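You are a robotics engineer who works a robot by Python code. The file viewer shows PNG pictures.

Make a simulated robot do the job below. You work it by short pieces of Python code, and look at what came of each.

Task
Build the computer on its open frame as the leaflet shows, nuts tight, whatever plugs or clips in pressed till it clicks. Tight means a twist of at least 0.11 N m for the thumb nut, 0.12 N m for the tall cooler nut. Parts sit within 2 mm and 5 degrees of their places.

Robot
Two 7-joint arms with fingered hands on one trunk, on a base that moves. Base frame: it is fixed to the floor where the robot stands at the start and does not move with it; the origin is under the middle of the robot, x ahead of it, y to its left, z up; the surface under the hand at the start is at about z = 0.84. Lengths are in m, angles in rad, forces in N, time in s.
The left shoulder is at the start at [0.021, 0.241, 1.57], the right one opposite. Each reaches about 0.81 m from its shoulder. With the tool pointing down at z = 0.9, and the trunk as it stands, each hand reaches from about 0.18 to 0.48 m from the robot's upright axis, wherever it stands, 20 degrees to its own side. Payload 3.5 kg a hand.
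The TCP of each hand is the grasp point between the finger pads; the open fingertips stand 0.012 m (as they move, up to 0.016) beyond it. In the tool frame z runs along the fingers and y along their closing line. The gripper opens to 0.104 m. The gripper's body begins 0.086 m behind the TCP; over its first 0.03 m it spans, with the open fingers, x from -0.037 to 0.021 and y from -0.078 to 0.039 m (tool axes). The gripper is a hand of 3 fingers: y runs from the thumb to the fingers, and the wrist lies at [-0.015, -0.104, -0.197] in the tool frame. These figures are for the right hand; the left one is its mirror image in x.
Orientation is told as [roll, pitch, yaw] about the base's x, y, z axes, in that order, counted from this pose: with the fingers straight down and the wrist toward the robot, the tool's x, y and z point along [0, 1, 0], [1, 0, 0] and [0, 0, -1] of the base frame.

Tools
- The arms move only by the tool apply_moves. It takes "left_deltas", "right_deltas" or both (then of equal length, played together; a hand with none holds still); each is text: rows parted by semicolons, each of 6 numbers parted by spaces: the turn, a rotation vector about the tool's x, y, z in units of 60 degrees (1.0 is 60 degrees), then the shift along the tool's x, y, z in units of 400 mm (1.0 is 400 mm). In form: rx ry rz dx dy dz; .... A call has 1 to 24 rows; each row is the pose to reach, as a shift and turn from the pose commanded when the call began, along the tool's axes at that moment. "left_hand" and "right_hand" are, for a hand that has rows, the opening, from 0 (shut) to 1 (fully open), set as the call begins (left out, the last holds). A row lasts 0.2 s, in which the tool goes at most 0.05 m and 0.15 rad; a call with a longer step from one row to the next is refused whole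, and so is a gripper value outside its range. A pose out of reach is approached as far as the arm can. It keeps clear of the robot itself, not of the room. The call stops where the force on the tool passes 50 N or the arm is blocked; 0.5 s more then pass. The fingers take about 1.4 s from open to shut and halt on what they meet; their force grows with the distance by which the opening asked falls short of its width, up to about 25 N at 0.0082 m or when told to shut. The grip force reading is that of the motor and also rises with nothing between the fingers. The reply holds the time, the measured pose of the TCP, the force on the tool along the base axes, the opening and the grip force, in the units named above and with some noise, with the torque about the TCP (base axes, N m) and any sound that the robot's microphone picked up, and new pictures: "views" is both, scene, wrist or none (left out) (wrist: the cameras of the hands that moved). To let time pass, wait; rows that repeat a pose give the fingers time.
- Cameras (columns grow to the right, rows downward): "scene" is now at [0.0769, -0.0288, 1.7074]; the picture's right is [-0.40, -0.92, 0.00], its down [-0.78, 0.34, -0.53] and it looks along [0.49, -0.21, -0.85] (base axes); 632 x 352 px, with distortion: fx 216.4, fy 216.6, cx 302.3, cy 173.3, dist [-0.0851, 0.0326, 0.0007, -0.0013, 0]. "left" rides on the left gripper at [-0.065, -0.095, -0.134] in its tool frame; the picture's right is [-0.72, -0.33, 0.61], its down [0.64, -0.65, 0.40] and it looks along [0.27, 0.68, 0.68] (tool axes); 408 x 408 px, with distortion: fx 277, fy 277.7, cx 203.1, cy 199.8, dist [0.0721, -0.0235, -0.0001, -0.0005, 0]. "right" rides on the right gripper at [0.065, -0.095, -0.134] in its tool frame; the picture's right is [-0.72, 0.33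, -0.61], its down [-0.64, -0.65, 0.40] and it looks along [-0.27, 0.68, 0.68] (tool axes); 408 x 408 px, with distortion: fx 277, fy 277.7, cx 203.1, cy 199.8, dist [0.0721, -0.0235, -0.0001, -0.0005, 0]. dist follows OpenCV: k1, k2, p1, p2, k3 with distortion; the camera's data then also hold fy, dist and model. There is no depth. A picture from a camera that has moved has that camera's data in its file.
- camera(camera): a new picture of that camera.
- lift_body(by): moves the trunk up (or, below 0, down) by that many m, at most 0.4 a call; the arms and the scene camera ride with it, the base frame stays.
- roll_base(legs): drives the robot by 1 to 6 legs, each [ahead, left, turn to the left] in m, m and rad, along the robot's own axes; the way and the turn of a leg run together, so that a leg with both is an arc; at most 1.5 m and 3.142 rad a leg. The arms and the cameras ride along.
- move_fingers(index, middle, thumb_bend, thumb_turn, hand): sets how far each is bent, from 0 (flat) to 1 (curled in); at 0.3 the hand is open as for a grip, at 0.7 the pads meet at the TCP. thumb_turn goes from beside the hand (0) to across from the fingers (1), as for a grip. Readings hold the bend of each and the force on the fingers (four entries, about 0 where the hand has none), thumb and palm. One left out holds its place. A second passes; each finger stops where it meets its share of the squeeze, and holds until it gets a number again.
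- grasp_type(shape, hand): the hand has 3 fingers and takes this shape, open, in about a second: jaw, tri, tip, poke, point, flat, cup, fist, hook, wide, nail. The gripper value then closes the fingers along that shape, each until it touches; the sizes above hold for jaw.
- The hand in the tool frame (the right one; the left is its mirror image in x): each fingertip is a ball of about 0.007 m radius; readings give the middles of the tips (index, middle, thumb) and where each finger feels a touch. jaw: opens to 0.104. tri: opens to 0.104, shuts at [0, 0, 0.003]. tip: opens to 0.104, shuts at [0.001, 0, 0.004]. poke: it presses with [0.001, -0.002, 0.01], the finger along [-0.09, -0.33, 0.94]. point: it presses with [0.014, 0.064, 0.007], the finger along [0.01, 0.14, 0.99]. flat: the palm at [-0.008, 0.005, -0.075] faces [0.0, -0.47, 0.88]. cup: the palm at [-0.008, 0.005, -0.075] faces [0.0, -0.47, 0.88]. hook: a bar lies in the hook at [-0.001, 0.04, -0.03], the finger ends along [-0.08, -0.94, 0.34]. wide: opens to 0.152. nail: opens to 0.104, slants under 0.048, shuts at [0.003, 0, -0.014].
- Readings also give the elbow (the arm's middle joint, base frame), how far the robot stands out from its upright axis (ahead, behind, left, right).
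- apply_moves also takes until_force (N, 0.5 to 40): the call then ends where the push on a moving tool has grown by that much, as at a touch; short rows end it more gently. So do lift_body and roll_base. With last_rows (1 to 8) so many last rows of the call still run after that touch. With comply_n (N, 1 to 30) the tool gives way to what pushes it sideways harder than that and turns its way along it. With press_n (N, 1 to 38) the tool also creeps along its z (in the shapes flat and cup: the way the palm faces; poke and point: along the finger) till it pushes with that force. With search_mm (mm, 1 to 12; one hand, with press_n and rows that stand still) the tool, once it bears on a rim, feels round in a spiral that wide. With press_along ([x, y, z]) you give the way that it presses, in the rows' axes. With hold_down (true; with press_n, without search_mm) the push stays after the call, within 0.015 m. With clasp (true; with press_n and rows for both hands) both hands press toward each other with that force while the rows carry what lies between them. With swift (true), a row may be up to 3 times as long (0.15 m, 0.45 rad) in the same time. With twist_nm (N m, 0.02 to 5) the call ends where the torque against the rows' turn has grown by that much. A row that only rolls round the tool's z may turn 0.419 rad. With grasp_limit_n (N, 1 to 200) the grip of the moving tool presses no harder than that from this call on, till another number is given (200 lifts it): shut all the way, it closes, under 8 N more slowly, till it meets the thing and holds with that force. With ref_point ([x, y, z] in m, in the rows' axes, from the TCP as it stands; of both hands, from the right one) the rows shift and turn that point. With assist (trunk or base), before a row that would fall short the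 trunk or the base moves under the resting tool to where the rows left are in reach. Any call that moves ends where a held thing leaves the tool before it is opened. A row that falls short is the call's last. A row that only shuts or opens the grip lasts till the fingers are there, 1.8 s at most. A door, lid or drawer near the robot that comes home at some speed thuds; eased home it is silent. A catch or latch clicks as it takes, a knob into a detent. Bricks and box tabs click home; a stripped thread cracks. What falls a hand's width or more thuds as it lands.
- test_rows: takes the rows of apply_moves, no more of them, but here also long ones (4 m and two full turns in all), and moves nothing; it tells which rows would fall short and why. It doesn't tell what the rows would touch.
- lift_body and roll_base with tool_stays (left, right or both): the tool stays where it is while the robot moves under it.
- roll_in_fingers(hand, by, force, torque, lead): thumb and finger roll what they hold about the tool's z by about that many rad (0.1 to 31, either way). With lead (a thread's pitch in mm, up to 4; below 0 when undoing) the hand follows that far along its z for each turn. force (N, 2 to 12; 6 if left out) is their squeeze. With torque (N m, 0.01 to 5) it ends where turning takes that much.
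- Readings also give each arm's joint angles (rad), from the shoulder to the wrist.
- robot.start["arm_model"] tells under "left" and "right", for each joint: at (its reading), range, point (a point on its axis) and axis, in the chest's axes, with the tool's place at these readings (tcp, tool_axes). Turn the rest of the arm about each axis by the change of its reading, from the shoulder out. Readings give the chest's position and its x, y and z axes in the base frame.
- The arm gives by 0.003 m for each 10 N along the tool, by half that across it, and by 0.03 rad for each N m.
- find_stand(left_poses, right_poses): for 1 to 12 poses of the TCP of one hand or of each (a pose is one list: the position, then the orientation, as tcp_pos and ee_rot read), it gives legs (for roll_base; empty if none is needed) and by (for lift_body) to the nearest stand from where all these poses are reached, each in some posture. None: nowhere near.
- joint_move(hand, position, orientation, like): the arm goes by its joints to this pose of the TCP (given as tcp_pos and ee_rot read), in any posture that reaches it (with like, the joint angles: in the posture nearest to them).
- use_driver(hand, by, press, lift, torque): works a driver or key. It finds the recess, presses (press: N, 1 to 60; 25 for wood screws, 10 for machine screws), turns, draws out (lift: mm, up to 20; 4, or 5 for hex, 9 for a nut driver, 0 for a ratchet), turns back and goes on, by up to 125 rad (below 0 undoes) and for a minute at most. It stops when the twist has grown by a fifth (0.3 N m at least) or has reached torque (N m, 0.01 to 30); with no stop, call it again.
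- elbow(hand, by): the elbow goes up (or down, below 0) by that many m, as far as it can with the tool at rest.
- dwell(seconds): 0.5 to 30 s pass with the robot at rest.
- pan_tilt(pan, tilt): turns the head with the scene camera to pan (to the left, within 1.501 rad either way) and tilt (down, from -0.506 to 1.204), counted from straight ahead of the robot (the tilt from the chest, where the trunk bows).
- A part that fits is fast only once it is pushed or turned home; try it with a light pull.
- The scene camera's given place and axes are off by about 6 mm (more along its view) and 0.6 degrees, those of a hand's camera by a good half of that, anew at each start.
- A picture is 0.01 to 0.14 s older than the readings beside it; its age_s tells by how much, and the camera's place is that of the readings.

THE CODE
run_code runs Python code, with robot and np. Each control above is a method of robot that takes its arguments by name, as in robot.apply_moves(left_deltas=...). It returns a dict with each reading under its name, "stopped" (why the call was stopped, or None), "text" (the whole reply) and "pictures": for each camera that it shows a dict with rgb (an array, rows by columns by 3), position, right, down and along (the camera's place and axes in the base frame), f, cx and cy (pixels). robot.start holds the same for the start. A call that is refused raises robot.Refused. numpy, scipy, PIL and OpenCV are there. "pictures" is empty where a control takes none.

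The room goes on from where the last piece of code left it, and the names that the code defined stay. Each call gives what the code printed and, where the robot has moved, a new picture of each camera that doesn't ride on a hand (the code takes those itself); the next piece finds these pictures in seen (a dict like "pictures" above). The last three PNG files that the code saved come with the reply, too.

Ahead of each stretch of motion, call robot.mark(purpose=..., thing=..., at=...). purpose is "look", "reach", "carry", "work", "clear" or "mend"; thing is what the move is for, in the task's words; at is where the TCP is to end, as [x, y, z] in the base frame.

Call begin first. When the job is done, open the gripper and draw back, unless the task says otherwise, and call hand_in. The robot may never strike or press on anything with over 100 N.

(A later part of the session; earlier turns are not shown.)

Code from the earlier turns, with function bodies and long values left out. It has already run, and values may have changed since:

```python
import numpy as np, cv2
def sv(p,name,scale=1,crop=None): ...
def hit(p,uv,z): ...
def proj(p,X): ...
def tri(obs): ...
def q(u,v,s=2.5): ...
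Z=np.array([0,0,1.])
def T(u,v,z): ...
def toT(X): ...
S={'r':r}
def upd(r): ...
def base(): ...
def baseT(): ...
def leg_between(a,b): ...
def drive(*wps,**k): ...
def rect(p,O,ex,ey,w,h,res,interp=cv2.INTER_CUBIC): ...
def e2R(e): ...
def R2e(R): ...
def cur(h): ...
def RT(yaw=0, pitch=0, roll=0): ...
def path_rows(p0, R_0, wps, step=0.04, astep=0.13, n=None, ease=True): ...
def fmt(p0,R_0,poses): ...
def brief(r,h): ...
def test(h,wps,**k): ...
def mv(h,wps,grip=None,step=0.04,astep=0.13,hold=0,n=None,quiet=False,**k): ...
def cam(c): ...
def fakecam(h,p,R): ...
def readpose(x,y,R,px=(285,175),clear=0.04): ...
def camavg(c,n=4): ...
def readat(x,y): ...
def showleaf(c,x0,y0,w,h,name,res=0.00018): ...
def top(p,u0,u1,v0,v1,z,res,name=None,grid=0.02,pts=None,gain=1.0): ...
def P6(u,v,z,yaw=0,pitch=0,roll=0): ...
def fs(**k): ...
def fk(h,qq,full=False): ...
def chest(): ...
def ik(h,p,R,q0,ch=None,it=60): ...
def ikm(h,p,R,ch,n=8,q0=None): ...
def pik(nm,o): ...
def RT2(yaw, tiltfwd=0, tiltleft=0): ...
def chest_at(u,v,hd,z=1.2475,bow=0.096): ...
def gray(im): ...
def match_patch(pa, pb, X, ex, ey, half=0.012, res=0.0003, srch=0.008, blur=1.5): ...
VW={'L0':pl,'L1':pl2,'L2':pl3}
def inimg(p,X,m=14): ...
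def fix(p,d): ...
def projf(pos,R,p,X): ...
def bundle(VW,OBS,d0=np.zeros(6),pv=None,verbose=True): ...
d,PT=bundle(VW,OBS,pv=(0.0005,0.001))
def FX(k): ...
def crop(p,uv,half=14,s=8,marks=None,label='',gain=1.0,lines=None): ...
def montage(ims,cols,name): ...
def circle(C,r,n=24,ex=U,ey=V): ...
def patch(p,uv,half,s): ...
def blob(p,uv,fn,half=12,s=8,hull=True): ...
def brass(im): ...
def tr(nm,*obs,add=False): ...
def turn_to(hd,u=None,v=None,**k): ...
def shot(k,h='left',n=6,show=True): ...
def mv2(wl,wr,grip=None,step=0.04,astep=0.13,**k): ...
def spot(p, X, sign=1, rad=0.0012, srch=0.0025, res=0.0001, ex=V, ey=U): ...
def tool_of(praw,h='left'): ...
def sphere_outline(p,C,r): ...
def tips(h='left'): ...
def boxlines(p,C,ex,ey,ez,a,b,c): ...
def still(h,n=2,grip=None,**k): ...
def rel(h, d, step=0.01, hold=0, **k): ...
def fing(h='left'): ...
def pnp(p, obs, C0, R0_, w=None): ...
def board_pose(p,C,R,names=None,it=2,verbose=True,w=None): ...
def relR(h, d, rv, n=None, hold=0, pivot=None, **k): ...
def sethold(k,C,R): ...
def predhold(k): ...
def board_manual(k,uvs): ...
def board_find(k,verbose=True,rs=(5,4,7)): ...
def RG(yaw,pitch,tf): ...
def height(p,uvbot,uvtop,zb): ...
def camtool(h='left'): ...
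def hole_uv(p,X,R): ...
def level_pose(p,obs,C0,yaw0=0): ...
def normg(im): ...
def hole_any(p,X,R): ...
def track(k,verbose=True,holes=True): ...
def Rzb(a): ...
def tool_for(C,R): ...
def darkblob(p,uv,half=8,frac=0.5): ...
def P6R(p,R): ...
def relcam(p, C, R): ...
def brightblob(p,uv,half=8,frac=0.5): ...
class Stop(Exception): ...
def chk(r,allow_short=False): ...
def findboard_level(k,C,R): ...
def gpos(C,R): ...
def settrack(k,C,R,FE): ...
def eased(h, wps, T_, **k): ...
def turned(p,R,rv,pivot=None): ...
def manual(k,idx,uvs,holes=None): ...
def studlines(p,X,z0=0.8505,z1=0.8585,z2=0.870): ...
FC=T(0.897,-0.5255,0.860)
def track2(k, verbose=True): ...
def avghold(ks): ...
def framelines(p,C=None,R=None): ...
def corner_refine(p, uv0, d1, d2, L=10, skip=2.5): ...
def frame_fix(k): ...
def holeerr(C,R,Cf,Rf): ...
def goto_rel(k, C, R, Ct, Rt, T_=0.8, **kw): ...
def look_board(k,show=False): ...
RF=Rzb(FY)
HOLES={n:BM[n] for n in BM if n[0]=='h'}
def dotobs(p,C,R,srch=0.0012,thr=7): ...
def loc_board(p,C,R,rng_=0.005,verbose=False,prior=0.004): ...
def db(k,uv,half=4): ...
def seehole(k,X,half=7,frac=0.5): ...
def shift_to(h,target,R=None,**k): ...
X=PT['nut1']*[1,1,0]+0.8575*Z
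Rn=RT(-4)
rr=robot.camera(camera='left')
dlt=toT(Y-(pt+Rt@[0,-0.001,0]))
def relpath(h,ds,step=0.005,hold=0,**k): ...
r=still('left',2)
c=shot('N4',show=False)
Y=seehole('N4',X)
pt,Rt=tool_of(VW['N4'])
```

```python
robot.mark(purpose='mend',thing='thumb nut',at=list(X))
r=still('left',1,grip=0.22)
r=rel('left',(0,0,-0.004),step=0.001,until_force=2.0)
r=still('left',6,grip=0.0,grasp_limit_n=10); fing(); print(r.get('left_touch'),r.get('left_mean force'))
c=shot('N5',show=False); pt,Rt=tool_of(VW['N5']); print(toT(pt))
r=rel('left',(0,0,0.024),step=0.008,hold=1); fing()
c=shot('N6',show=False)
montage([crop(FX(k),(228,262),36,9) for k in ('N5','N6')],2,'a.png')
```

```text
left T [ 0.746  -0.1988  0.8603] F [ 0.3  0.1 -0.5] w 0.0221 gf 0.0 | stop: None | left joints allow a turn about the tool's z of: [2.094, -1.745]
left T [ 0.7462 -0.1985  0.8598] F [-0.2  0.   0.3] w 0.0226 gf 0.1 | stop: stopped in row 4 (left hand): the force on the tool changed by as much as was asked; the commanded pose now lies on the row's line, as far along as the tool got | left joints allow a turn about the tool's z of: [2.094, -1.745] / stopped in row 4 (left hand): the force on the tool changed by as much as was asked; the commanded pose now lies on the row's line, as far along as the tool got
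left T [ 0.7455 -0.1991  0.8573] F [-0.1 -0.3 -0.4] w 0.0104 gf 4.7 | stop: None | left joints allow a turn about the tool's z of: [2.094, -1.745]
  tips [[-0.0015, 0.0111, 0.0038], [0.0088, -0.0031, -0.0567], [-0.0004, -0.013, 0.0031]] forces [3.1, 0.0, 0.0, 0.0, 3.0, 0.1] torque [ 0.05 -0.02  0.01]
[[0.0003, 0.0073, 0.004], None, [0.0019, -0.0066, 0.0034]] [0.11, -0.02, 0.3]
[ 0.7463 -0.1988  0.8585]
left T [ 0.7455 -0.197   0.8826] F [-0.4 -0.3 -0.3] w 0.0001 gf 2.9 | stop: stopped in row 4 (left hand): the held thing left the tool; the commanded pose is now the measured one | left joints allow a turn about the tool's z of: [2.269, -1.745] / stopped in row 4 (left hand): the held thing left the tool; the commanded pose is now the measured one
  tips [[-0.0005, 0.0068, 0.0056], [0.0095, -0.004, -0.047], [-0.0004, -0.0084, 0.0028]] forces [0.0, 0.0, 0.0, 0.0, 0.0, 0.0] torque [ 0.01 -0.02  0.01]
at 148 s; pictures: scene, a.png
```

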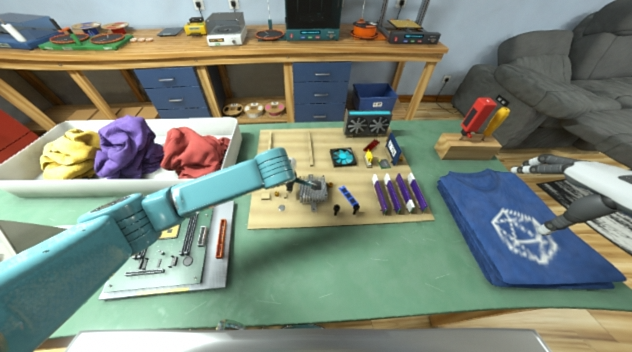

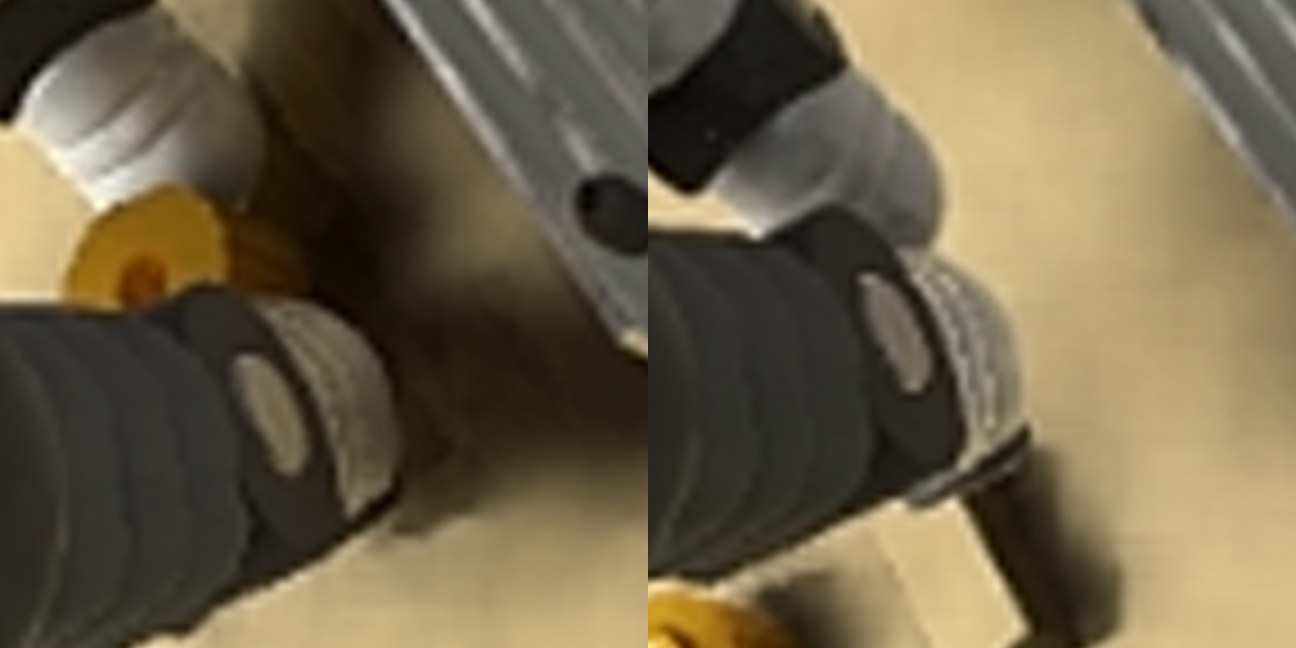

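```python
sv(VW['N6'],'a.png',2.5)
ps_=camavg('scene',6); sv(ps_,'s.png',8,(240,160,340,235))
```

```text
at 148 s; pictures: a.png, s.png
```

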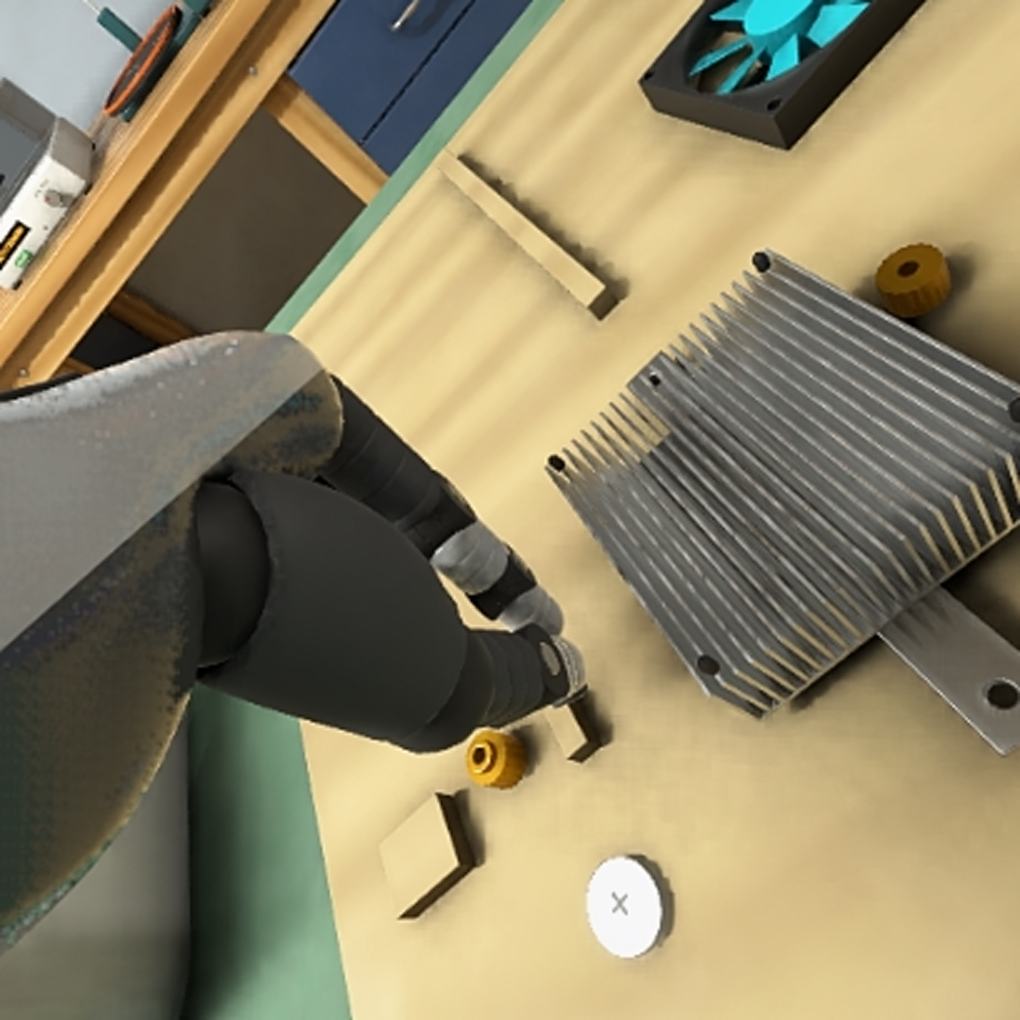

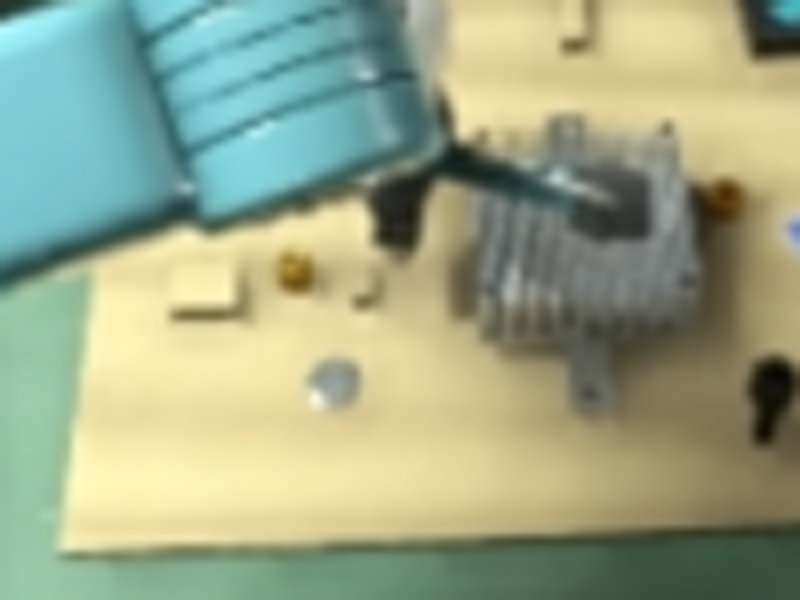

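```python
c=FX('N6'); Xn=hit(c,q(482,755),0.857); print(toT(Xn))
robot.mark(purpose='mend',thing='thumb nut',at=list(Xn+0.03*Z))
r=mv('left',[(Xn*[1,1,0]+0.89*Z,RT(-4))],step=0.02)
r=upd(robot.grasp_type(shape='nail',hand='left')); fing()
r=still('left',1,grip=0.25); fing(); print(r['left_bend'])
c=shot('N7')
crop(c,(222,255),60,8,gain=1.6,lines=[sphere_outline(c,t,0.007) for t in tips()[[0,2]]]).save('a.png')
```

```text
[ 0.7452 -0.2386  0.857 ]
left T [ 0.7475 -0.2396  0.8892] F [ 0.3 -0.1  0.4] w 0.0001 gf 10.4 | stop: None | left joints allow a turn about the tool's z of: [2.443, -2.094]
   err mm [ 2.3 -1.  -0.8] deg 0.22
  tips [[0.0, 0.0543, 0.0028], [0.0093, -0.0042, -0.0499], [-0.0002, -0.0555, 0.0032]] forces [0.0, 0.1, 0.0, 0.1, 0.1, 0.0] torque [-0.01  0.02  0.02]
left T [ 0.7474 -0.2396  0.8891] F [0.  0.5 0.4] w 0.027 gf 0.0 | stop: None | left joints allow a turn about the tool's z of: [2.443, -2.094]
  tips [[-0.002, 0.0197, -0.014], [0.0094, -0.0037, -0.0471], [-0.0017, -0.0211, -0.015]] forces [0.1, 0.0, 0.0, 0.1, 0.1, 0.0] torque [0.01 0.01 0.  ]
[0.71, 0.93, 0.5, 1.0]
at 152 s; pictures: scene, l.png, a.png
```

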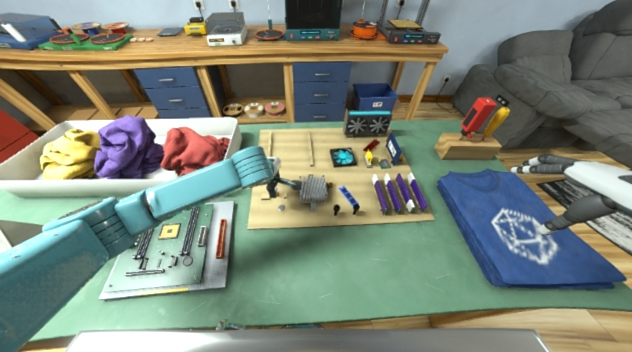

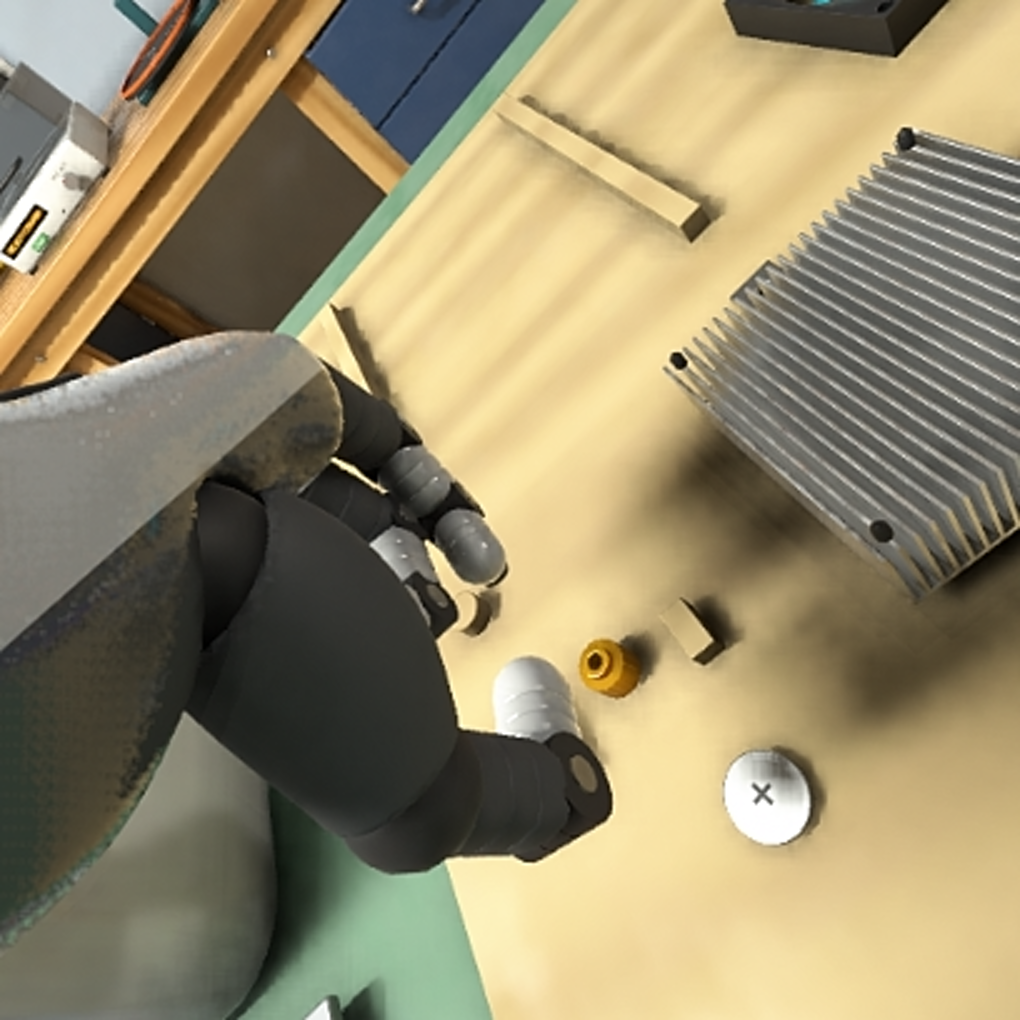

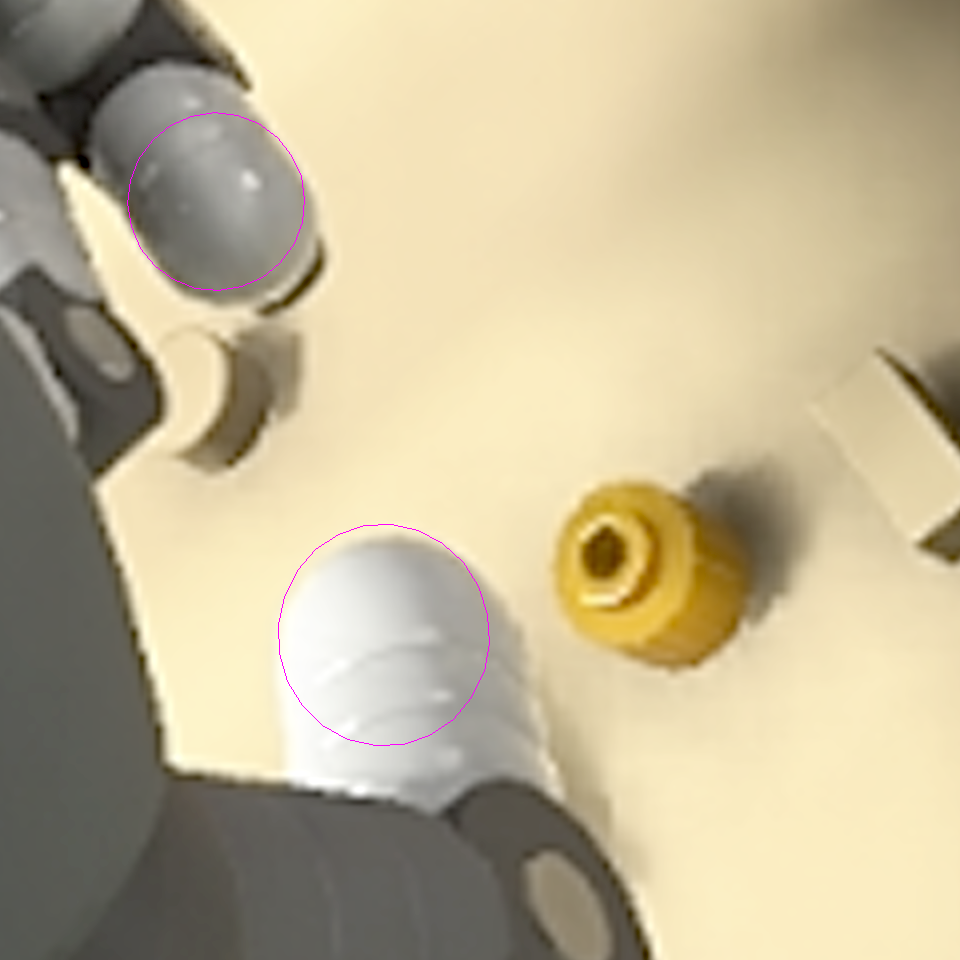

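```python
X=tr('nut1',('N6',darkblob(FX('N6'),q(481,754),3)),('N7',darkblob(FX('N7'),q(595,661),3)))
ims=[]
for k in ('N6','N7'):
    p=FX(k); X=hit(p,darkblob(p,q(*{'N6':(481,754),'N7':(595,661)}[k]),3),0.8572); print(toT(X))
    ims.append(crop(p,proj(p,X-0.005*Z),20,15,lines=[proj(p,circle(X-h*Z,r_)) for h,r_ in ((0,0.004),(0.002,0.004),(0.002,0.0072),(0.012,0.0072))]))
p=FX('N3'); X3=seehole('N3',PT['nut1']*0+T(0.7468,-0.1985,0.8572))
ims.append(crop(p,proj(p,X3-0.005*Z),20,15,lines=[proj(p,circle(X3-h*Z,r_)) for h,r_ in ((0,0.0072),(0.010,0.0072))]))
ims.append(crop(FX('N7'),proj(FX('N7'),X-0.005*Z),20,15))
montage(ims,2,'a.png')
```

```text
nut1 [ 0.7453 -0.2392  0.8564] [[0.9, 1.3], [-1.0, -1.3]]
[ 0.7445 -0.239   0.8572]
[ 0.747  -0.2388  0.8572]
at 152 s; pictures: a.png
```

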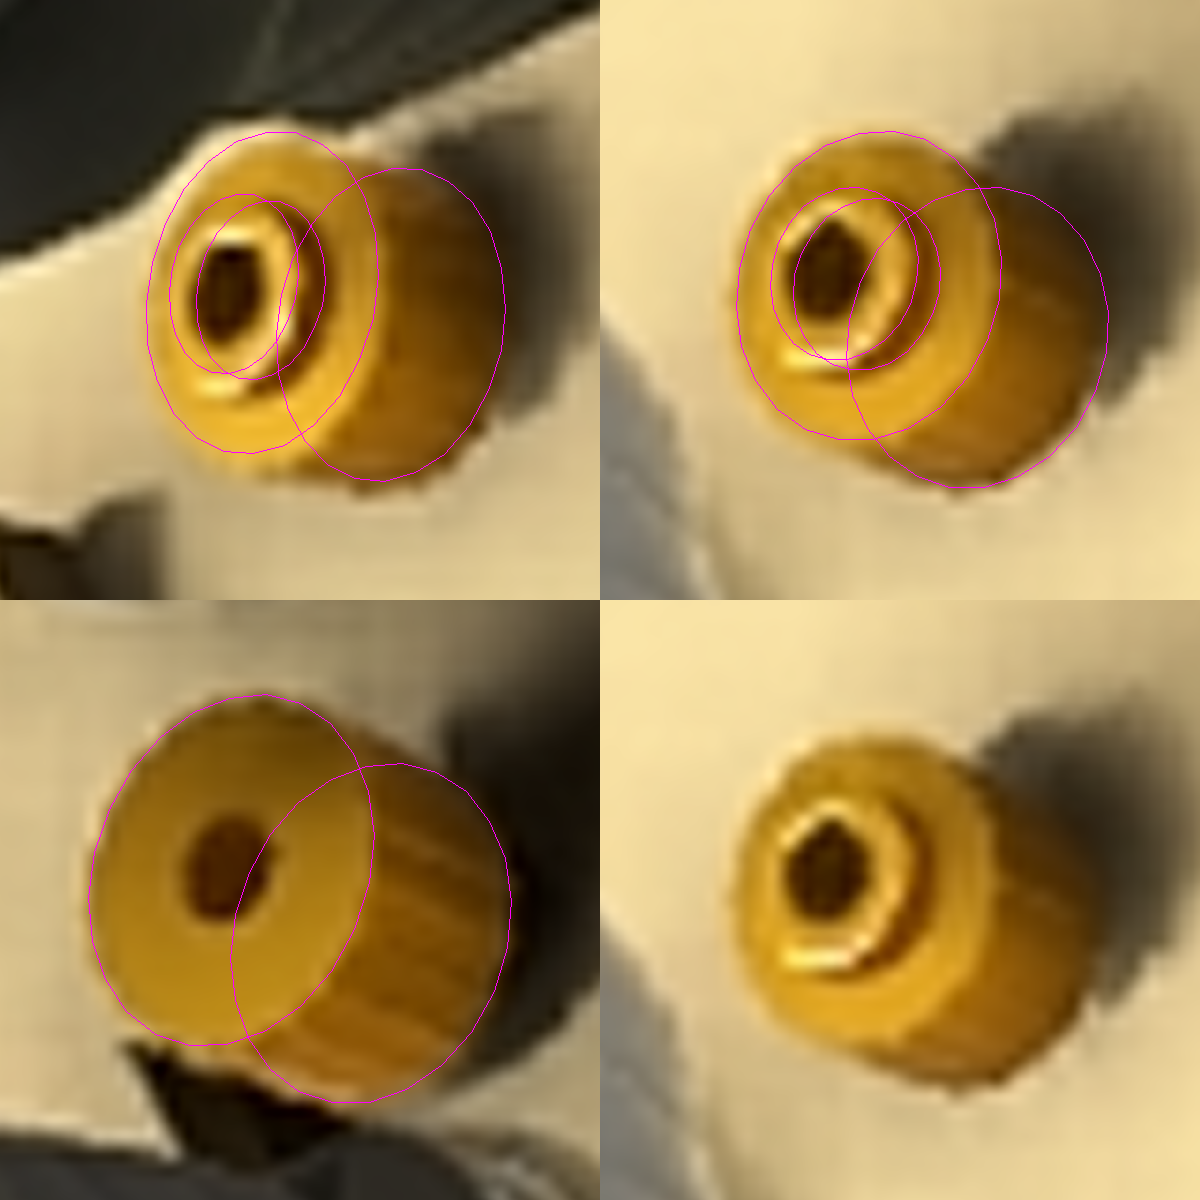

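```python
def pinch_centre(h='left'):
    t=np.array(S['r'][h+'_fingertips']); return (t[0]+t[2])/2
def align_xy(h,k,Y,off=None):
    # shift (T axes) that brings the pinch's middle over Y, by picture k
    pt,Rt=tool_of(VW[k],h); pc=pinch_centre(h) if off is None else np.array(off); return toT(Y-(pt+Rt@pc))
X=T(0.746,-0.239,0.8572)
robot.mark(purpose='mend',thing='thumb nut',at=list(T(0.746,-0.239,0.84)))
Rn=RT(-10); r=chk(mv('left',[(X*[1,1,0]+0.8465*Z-Rn@[-0.0025,0,0],Rn)],step=0.012,hold=1))
c=shot('N8',show=False); Y=seehole('N8',X,4); d_=align_xy('left','N8',Y,[-0.0025,-0.0005,-0.014]); print(d_)
crop(c,(222,255),50,8,gain=1.3,marks=[proj(c,Y)],lines=[sphere_outline(c,t,0.007) for t in tips()[[0,2]]]).save('a.png')
```

```text
left T [ 0.7439 -0.2407  0.8466] F [ 0.9 -0.5 -0.7] w 0.0261 gf 0.1 | stop: None | left joints allow a turn about the tool's z of: [2.094, -2.094]
   err mm [-1.7  0.7  0.1] deg 0.19
[-0.0012 -0.0004 -0.0038]
at 153 s; pictures: scene, a.png
```

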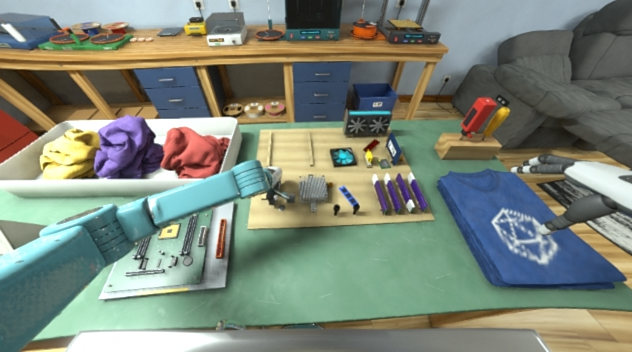

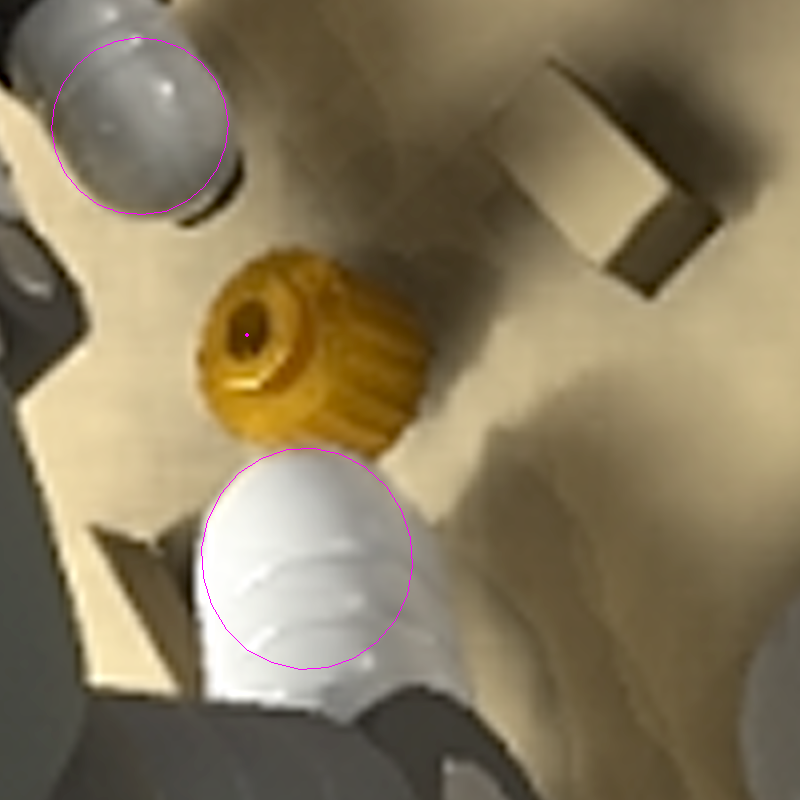

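```python
def tight(k,cx=222,cy=255,half=40,s=8,name='a.png',gain=1.3,**kw): crop(FX(k),(cx,cy),half,s,gain=gain,**kw).save(name)
r=still('left',5,press_n=3); fing()
c=shot('N9',show=False); Y=seehole('N9',X,4); print(align_xy('left','N9',Y))
r=still('left',6,grip=0.0,grasp_limit_n=5,press_n=3); fing(); print(r.get('left_touch'))
c=shot('N10',show=False)
montage([crop(FX(k),(215,250),36,9,gain=1.3) for k in ('N9','N10')],2,'a.png')
```

```text
left T [ 0.7435 -0.2413  0.8417] F [-0.8  0.4 -0.2] w 0.0261 gf 0.0 | stop: None | left joints allow a turn about the tool's z of: [2.094, -1.92]
  tips [[-0.002, 0.0197, -0.014], [0.0094, -0.0037, -0.0471], [-0.0017, -0.0211, -0.015]] forces [0.0, 0.0, 0.0, 0.0, 0.1, 0.0] torque [ 0.04 -0.02  0.  ]
[0.0001 0.001  0.0022]
left T [ 0.7446 -0.2416  0.8387] F [ 0.5 -0.5  2.8] w 0.0112 gf 4.7 | stop: None | left joints allow a turn about the tool's z of: [2.094, -1.92]
  tips [[-0.0031, 0.012, -0.014], [0.0086, -0.0042, -0.0567], [-0.0029, -0.0138, -0.0156]] forces [4.1, 0.0, 0.0, 0.0, 4.6, 0.1] torque [ 0.01  0.03 -0.01]
[[-0.0022, 0.0057, -0.0118], None, [-0.0035, -0.0077, -0.0163]]
at 157 s; pictures: scene, a.png
```

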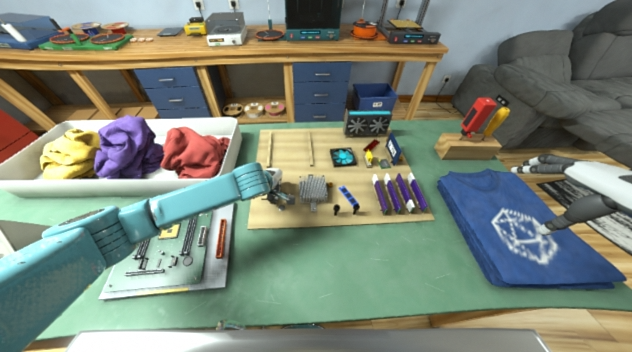

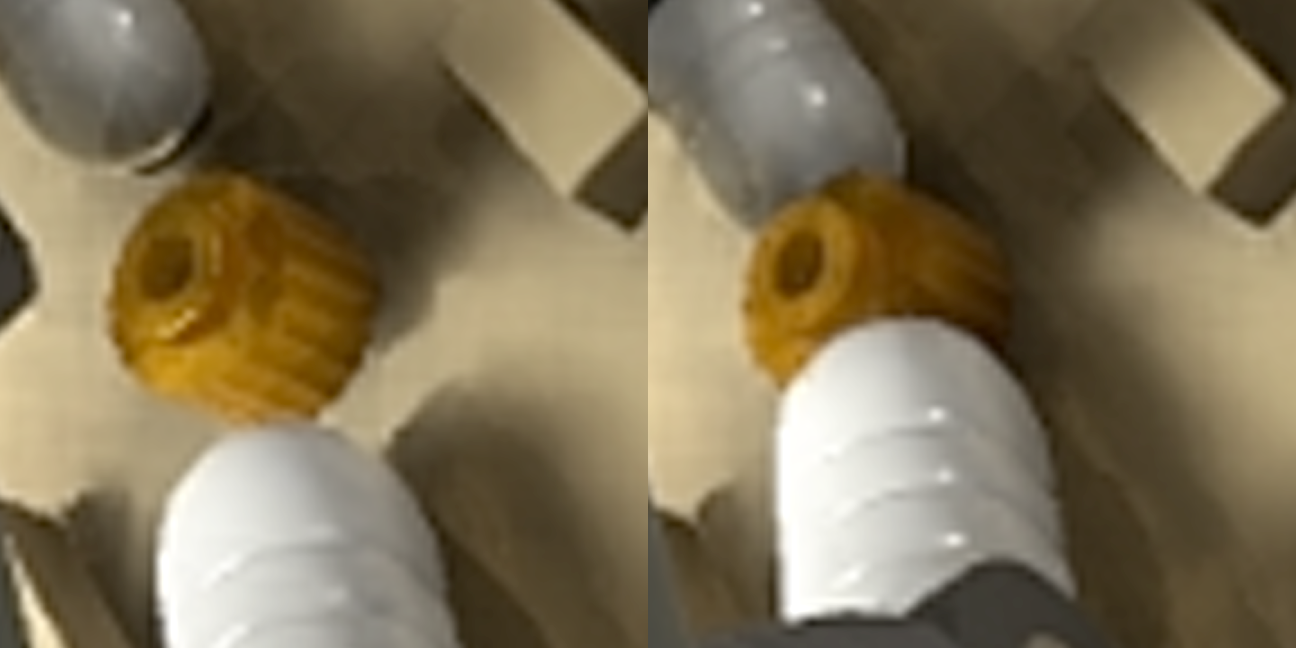

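```python
r=chk(rel('left',(0,0,0.024),step=0.008,hold=1)); fing(); print(r.get('left_touch'))
c=shot('N11',show=False)
NP=np.array([-0.003,-0.001,-0.013])
def at_pt(X,R,off=NP): return X-R@off,R
Rroll=RT2(0,0,-64); print(toT(Rroll[:,2]),toT(Rroll[:,0]))
Xf=T(0.90,-0.13,0.8445)
test('left',[at_pt(T(0.84,-0.22,0.895),RT2(-5,0,-20)),at_pt(Xf+0.03*Z,Rroll),at_pt(Xf+0.008*Z,Rroll)],step=0.03)
def toolcam(k,h='left'):
    p_,R_=tool_of(VW[k],h); return relcam(FX(k),p_,R_)
def nutlines(p,Cn,ax,collar=-1):
    ax=ax/np.linalg.norm(ax); e1=np.cross(ax,[0.3,1,0.1]); e1/=np.linalg.norm(e1); e2=np.cross(ax,e1)
    return [proj(p,circle(Cn+h*ax,r_,24,e1,e2)) for h,r_ in ((0.005,0.0073),(-0.005,0.0073),(0.007*collar,0.004))]
crop(toolcam('N11'),(215,250),30,12,gain=1.3,lines=nutlines(toolcam('N11'),np.array([-0.003,-0.001,-0.012]),np.array([0,0,1.]))).save('a.png')
```

```text
left T [ 0.7461 -0.2418  0.8606] F [ 0.5 -0.3 -0.5] w 0.0106 gf 4.3 | stop: None | left joints allow a turn about the tool's z of: [2.269, -2.094]
  tips [[-0.0041, 0.011, -0.014], [0.0097, -0.0026, -0.0576], [-0.0029, -0.0138, -0.0156]] forces [3.9, 0.1, 0.0, 0.1, 4.0, 0.0] torque [ 0.03 -0.01  0.04]
[[-0.0023, 0.0062, -0.0141], None, [-0.0028, -0.0086, -0.0154]]
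[-0.      0.8988 -0.4384] [ 0.     -0.4384 -0.8988]
test left 10 every row is in reach
left fingertips at the last pose, as now bent (base frame): [[0.793, -0.418, 0.854], [0.791, -0.465, 0.861], [0.815, -0.429, 0.854]]
at 158 s; pictures: scene, a.png
```

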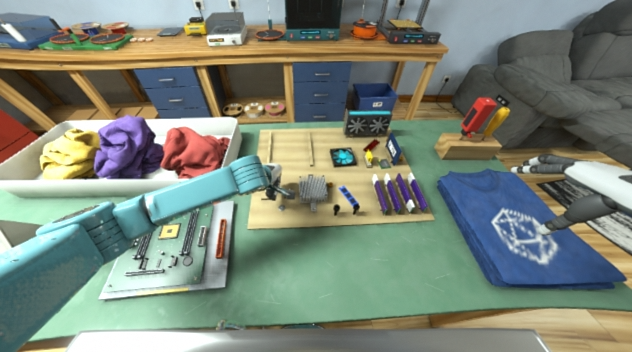

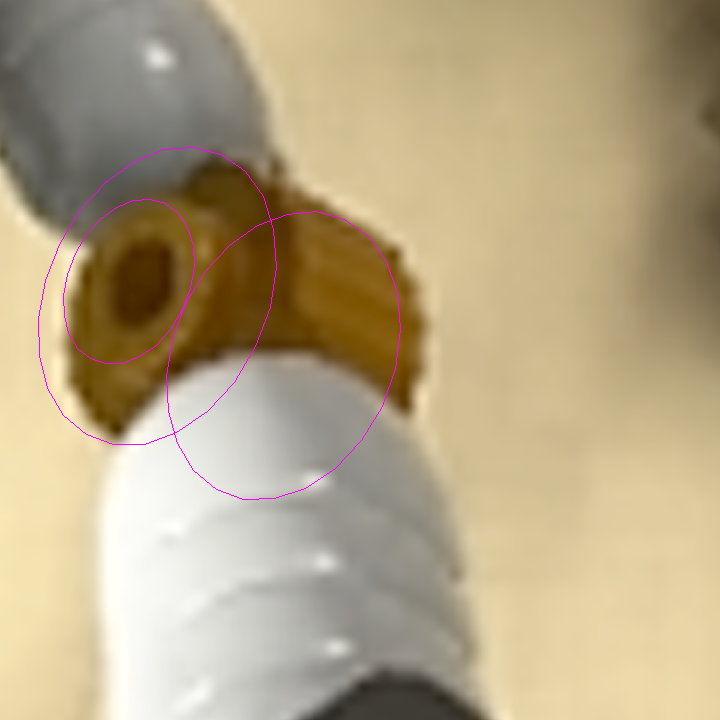

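```python
NP=np.array([-0.003,-0.001,-0.0107])
robot.mark(purpose='mend',thing='thumb nut',at=list(at_pt(Xf+0.008*Z,Rroll)[0]))
r=chk(mv('left',[at_pt(T(0.84,-0.22,0.895),RT2(-5,0,-20)),at_pt(Xf+0.028*Z,Rroll)],step=0.025,astep=0.11)); fing(); print(r['left_joint angles'],toT(r['left_elbow']))
r=rel('left',(0,0,-0.022),step=0.003,until_force=2.0); fing()
pt,Rt=camtool(); print('nut centre',toT(pt+Rt@NP))
c=shot('N12')
```

```text
left T [ 0.8985 -0.1199  0.8652] F [-0.1 -0.  -0.6] w 0.0105 gf 4.8 | stop: None | left joints allow a turn about the tool's z of: [5.411, -2.618]
   err mm [-0.5 -0.3  1.1] deg 0.51
  tips [[-0.0041, 0.011, -0.014], [0.0097, -0.0026, -0.0576], [-0.0021, -0.014, -0.0144]] forces [3.6, 0.0, 0.0, 0.0, 3.6, 0.0] torque [0.02 0.06 0.06]
[0.18, 0.497, -0.969, 1.92, -0.122, -0.37, 1.782] [ 1.1494 -0.5411  0.9715]
left T [ 0.8986 -0.1192  0.8436] F [-1.1  0.6  0.9] w 0.0085 gf 5.4 | stop: stopped in row 8 (left hand): the force on the tool changed by as much as was asked; the commanded pose now lies on the row's line, as far along as the tool got | left joints allow a turn about the tool's z of: [5.236, -2.793] / stopped in row 8 (left hand): the force on the tool changed by as much as was asked; the commanded pose now lies on the row's line, as far along as the tool got
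  tips [[-0.0031, 0.0117, -0.0137], [0.0097, -0.0026, -0.0576], [-0.0031, -0.0135, -0.0154]] forces [3.6, 1.6, 0.1, 0.0, 3.8, 0.0] torque [-0.08  0.04  0.  ]
nut centre [ 0.9005 -0.1278  0.8524]
at 163 s; pictures: scene, l.png
```

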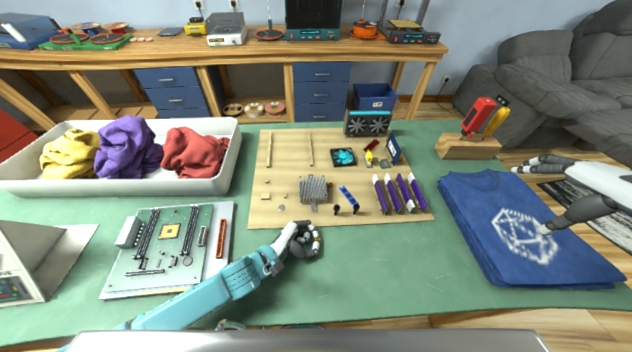

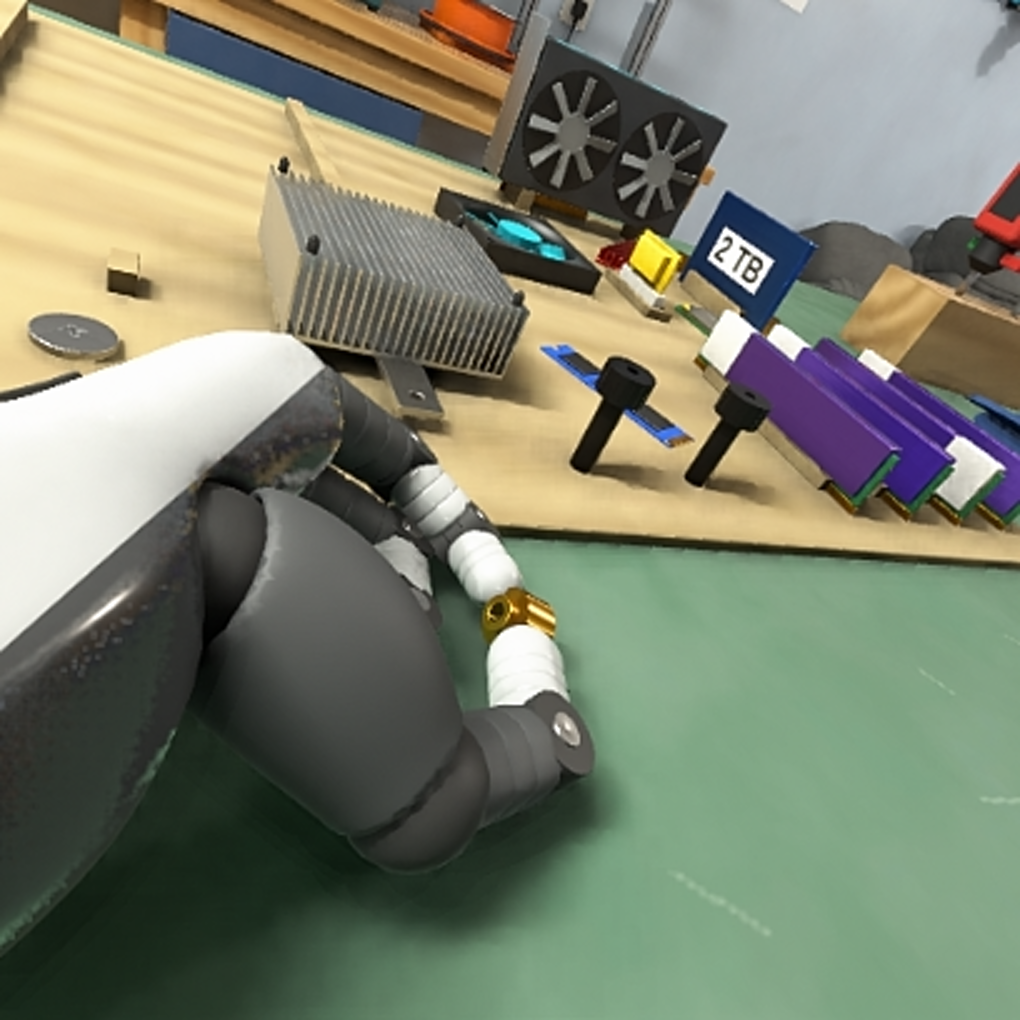

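```python
r=still('left',4,grip=0.27)
c=shot('N13',show=False)
Xs=T(0.9005,-0.1278,0.848)
r=chk(mv('left',[at_pt(Xs+0.025*Z,Rroll),at_pt(Xs+0.03*Z,RT(0))],step=0.02,astep=0.14,hold=1)); print(r['left_joint angles'])
c=shot('N14',show=False)
montage([crop(FX('N13'),(215,250),36,9,gain=1.3),crop(c,proj(c,Xs),36,9,gain=1.3)],2,'a.png')
```

```text
left T [ 0.8998 -0.1196  0.8444] F [ 2.4 -0.2  2.9] w 0.0281 gf 0.0 | stop: None | left joints allow a turn about the tool's z of: [5.236, -2.793]
left T [ 0.8969 -0.1323  0.8676] F [-0.3  0.1  0.5] w 0.0281 gf 0.1 | stop: None | left joints allow a turn about the tool's z of: [4.363, -0.349]
   err mm [-2.6 -1.5  2.6] deg 0.13
[0.627, 0.099, -1.286, 1.927, -0.093, -1.824, 1.302]
at 168 s; pictures: scene, a.png
```

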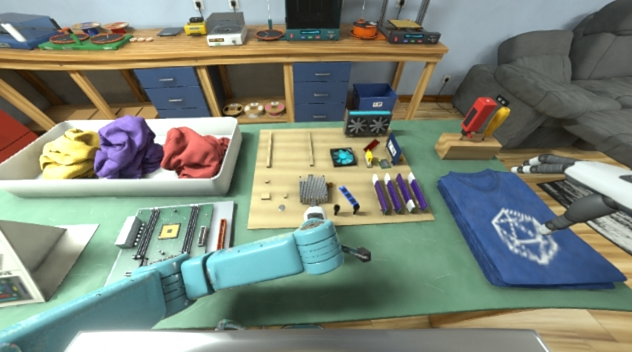

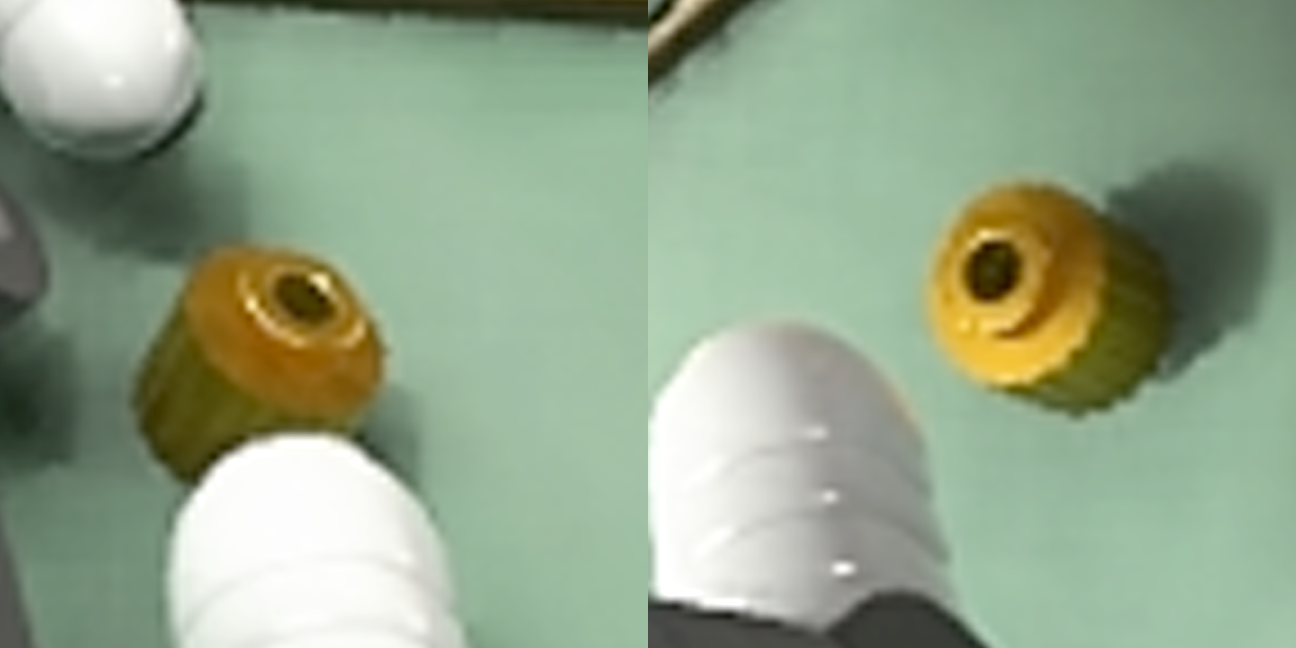

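```python
Xh=tr('nut1',('N13',darkblob(FX('N13'),(215-36+303/9,250-36+297/9),3)),('N14',darkblob(c,proj(c,Xs)+np.array([-36+(993-648)/9,-36+270/9]),3)))
Xh=hit(c,darkblob(c,proj(c,Xs)+np.array([-36+(993-648)/9,-36+270/9]),3),0.8525); print(toT(Xh))
Rm=RT2(0,0,36); BALL=np.array([-0.003,-0.0008,-0.0145])
Xb=Xh-0.0045*Z
test('left',[at_pt(Xb+0.015*Z,Rm,BALL),at_pt(Xb,Rm,BALL)],step=0.02)
```

```text
nut1 [ 0.9017 -0.1222  0.8528] [[0.1, 0.5], [-0.4, -0.3]]
[ 0.9019 -0.1222  0.8525]
test left 6 every row is in reach
left fingertips at the last pose, as now bent (base frame): [[0.789, -0.408, 0.846], [0.817, -0.407, 0.879], [0.831, -0.422, 0.847]]
at 168 s; pictures: scene
```

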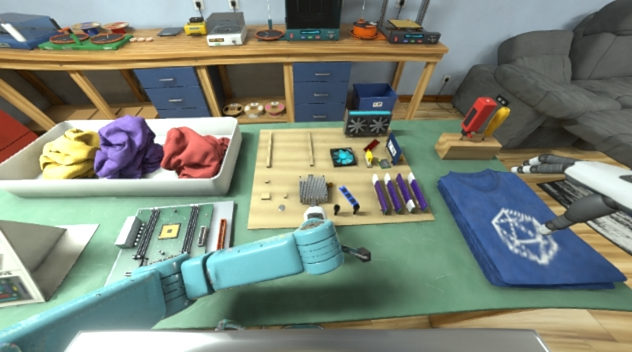

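```python
def down_in_tool(h='left',d=None): return [float(x) for x in cur(h)[1].T@(-Z if d is None else d)]
robot.mark(purpose='mend',thing='thumb nut',at=list(at_pt(Xb,Rm,BALL)[0]))
r=chk(mv('left',[at_pt(Xb+0.02*Z,Rm,BALL),at_pt(Xb+0.005*Z,Rm,BALL)],step=0.008,astep=0.12,hold=1))
c=shot('N15',show=False); Y=seehole('N15',Xh,4); print(align_xy('left','N15',Y-0.0045*Z,BALL))
crop(c,(222,255),50,8,gain=1.3,marks=[proj(c,Y)],lines=[sphere_outline(c,t,0.007) for t in tips()[[0,2]]]+nutlines(c,Y-0.007*Z,-Z)).save('a.png')
```

```text
left T [ 0.9015 -0.1315  0.8399] F [-0.5 -0.4 -0.3] w 0.0281 gf 0.1 | stop: None | left joints allow a turn about the tool's z of: [2.443, -0.175]
   err mm [ 0.3  1.6 -3.1] deg 0.18
[-0.0007 -0.0006 -0.0013]
at 170 s; pictures: scene, a.png
```

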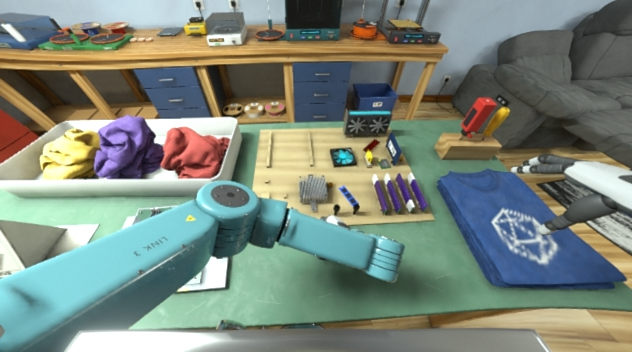

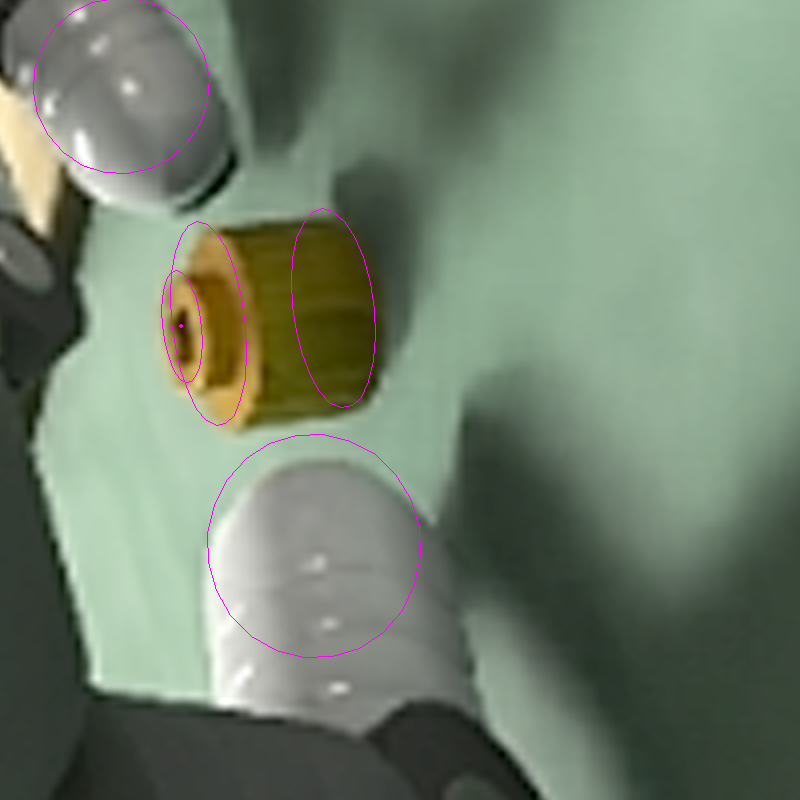

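```python
r=still('left',6,press_n=2.5,press_along=down_in_tool()); fing(); print(r.get('left_touch'),r.get('left_mean force'))
c=shot('N16',show=False); pt,Rt=tool_of(VW['N16']); bz=(pt+Rt@BALL)[2]; print('ball z',bz)
for zt in (bz-0.008+0.0125,0.8528):
    Y=hit(c,darkblob(c,proj(c,Xh),4),zt); print(zt,align_xy('left','N16',Y-0.0045*Z,BALL))
crop(c,(222,255),50,8,gain=1.3,marks=[proj(c,Y)],lines=nutlines(c,Y-0.0075*Z,-Z)).save('a.png')
```

```text
left T [ 0.9017 -0.1323  0.8385] F [ 0.4 -0.2  4.3] w 0.0286 gf 0.1 | stop: None | left joints allow a turn about the tool's z of: [2.443, -0.175]
  tips [[-0.002, 0.0212, -0.0147], [0.0086, -0.0044, -0.0467], [-0.0026, -0.0223, -0.0149]] forces [3.3, 0.0, 0.1, 0.0, 0.6, 0.0] torque [0.05 0.06 0.  ]
[[-0.0061, 0.0169, -0.0066], None, [-0.0071, -0.0154, -0.0075]] [-0.22, -0.26, 1.36]
ball z 0.8474938361228488
0.8519938361228487 [-0.0015 -0.0024  0.    ]
0.8528 [-0.0001 -0.0007  0.0008]
at 172 s; pictures: scene, a.png
```

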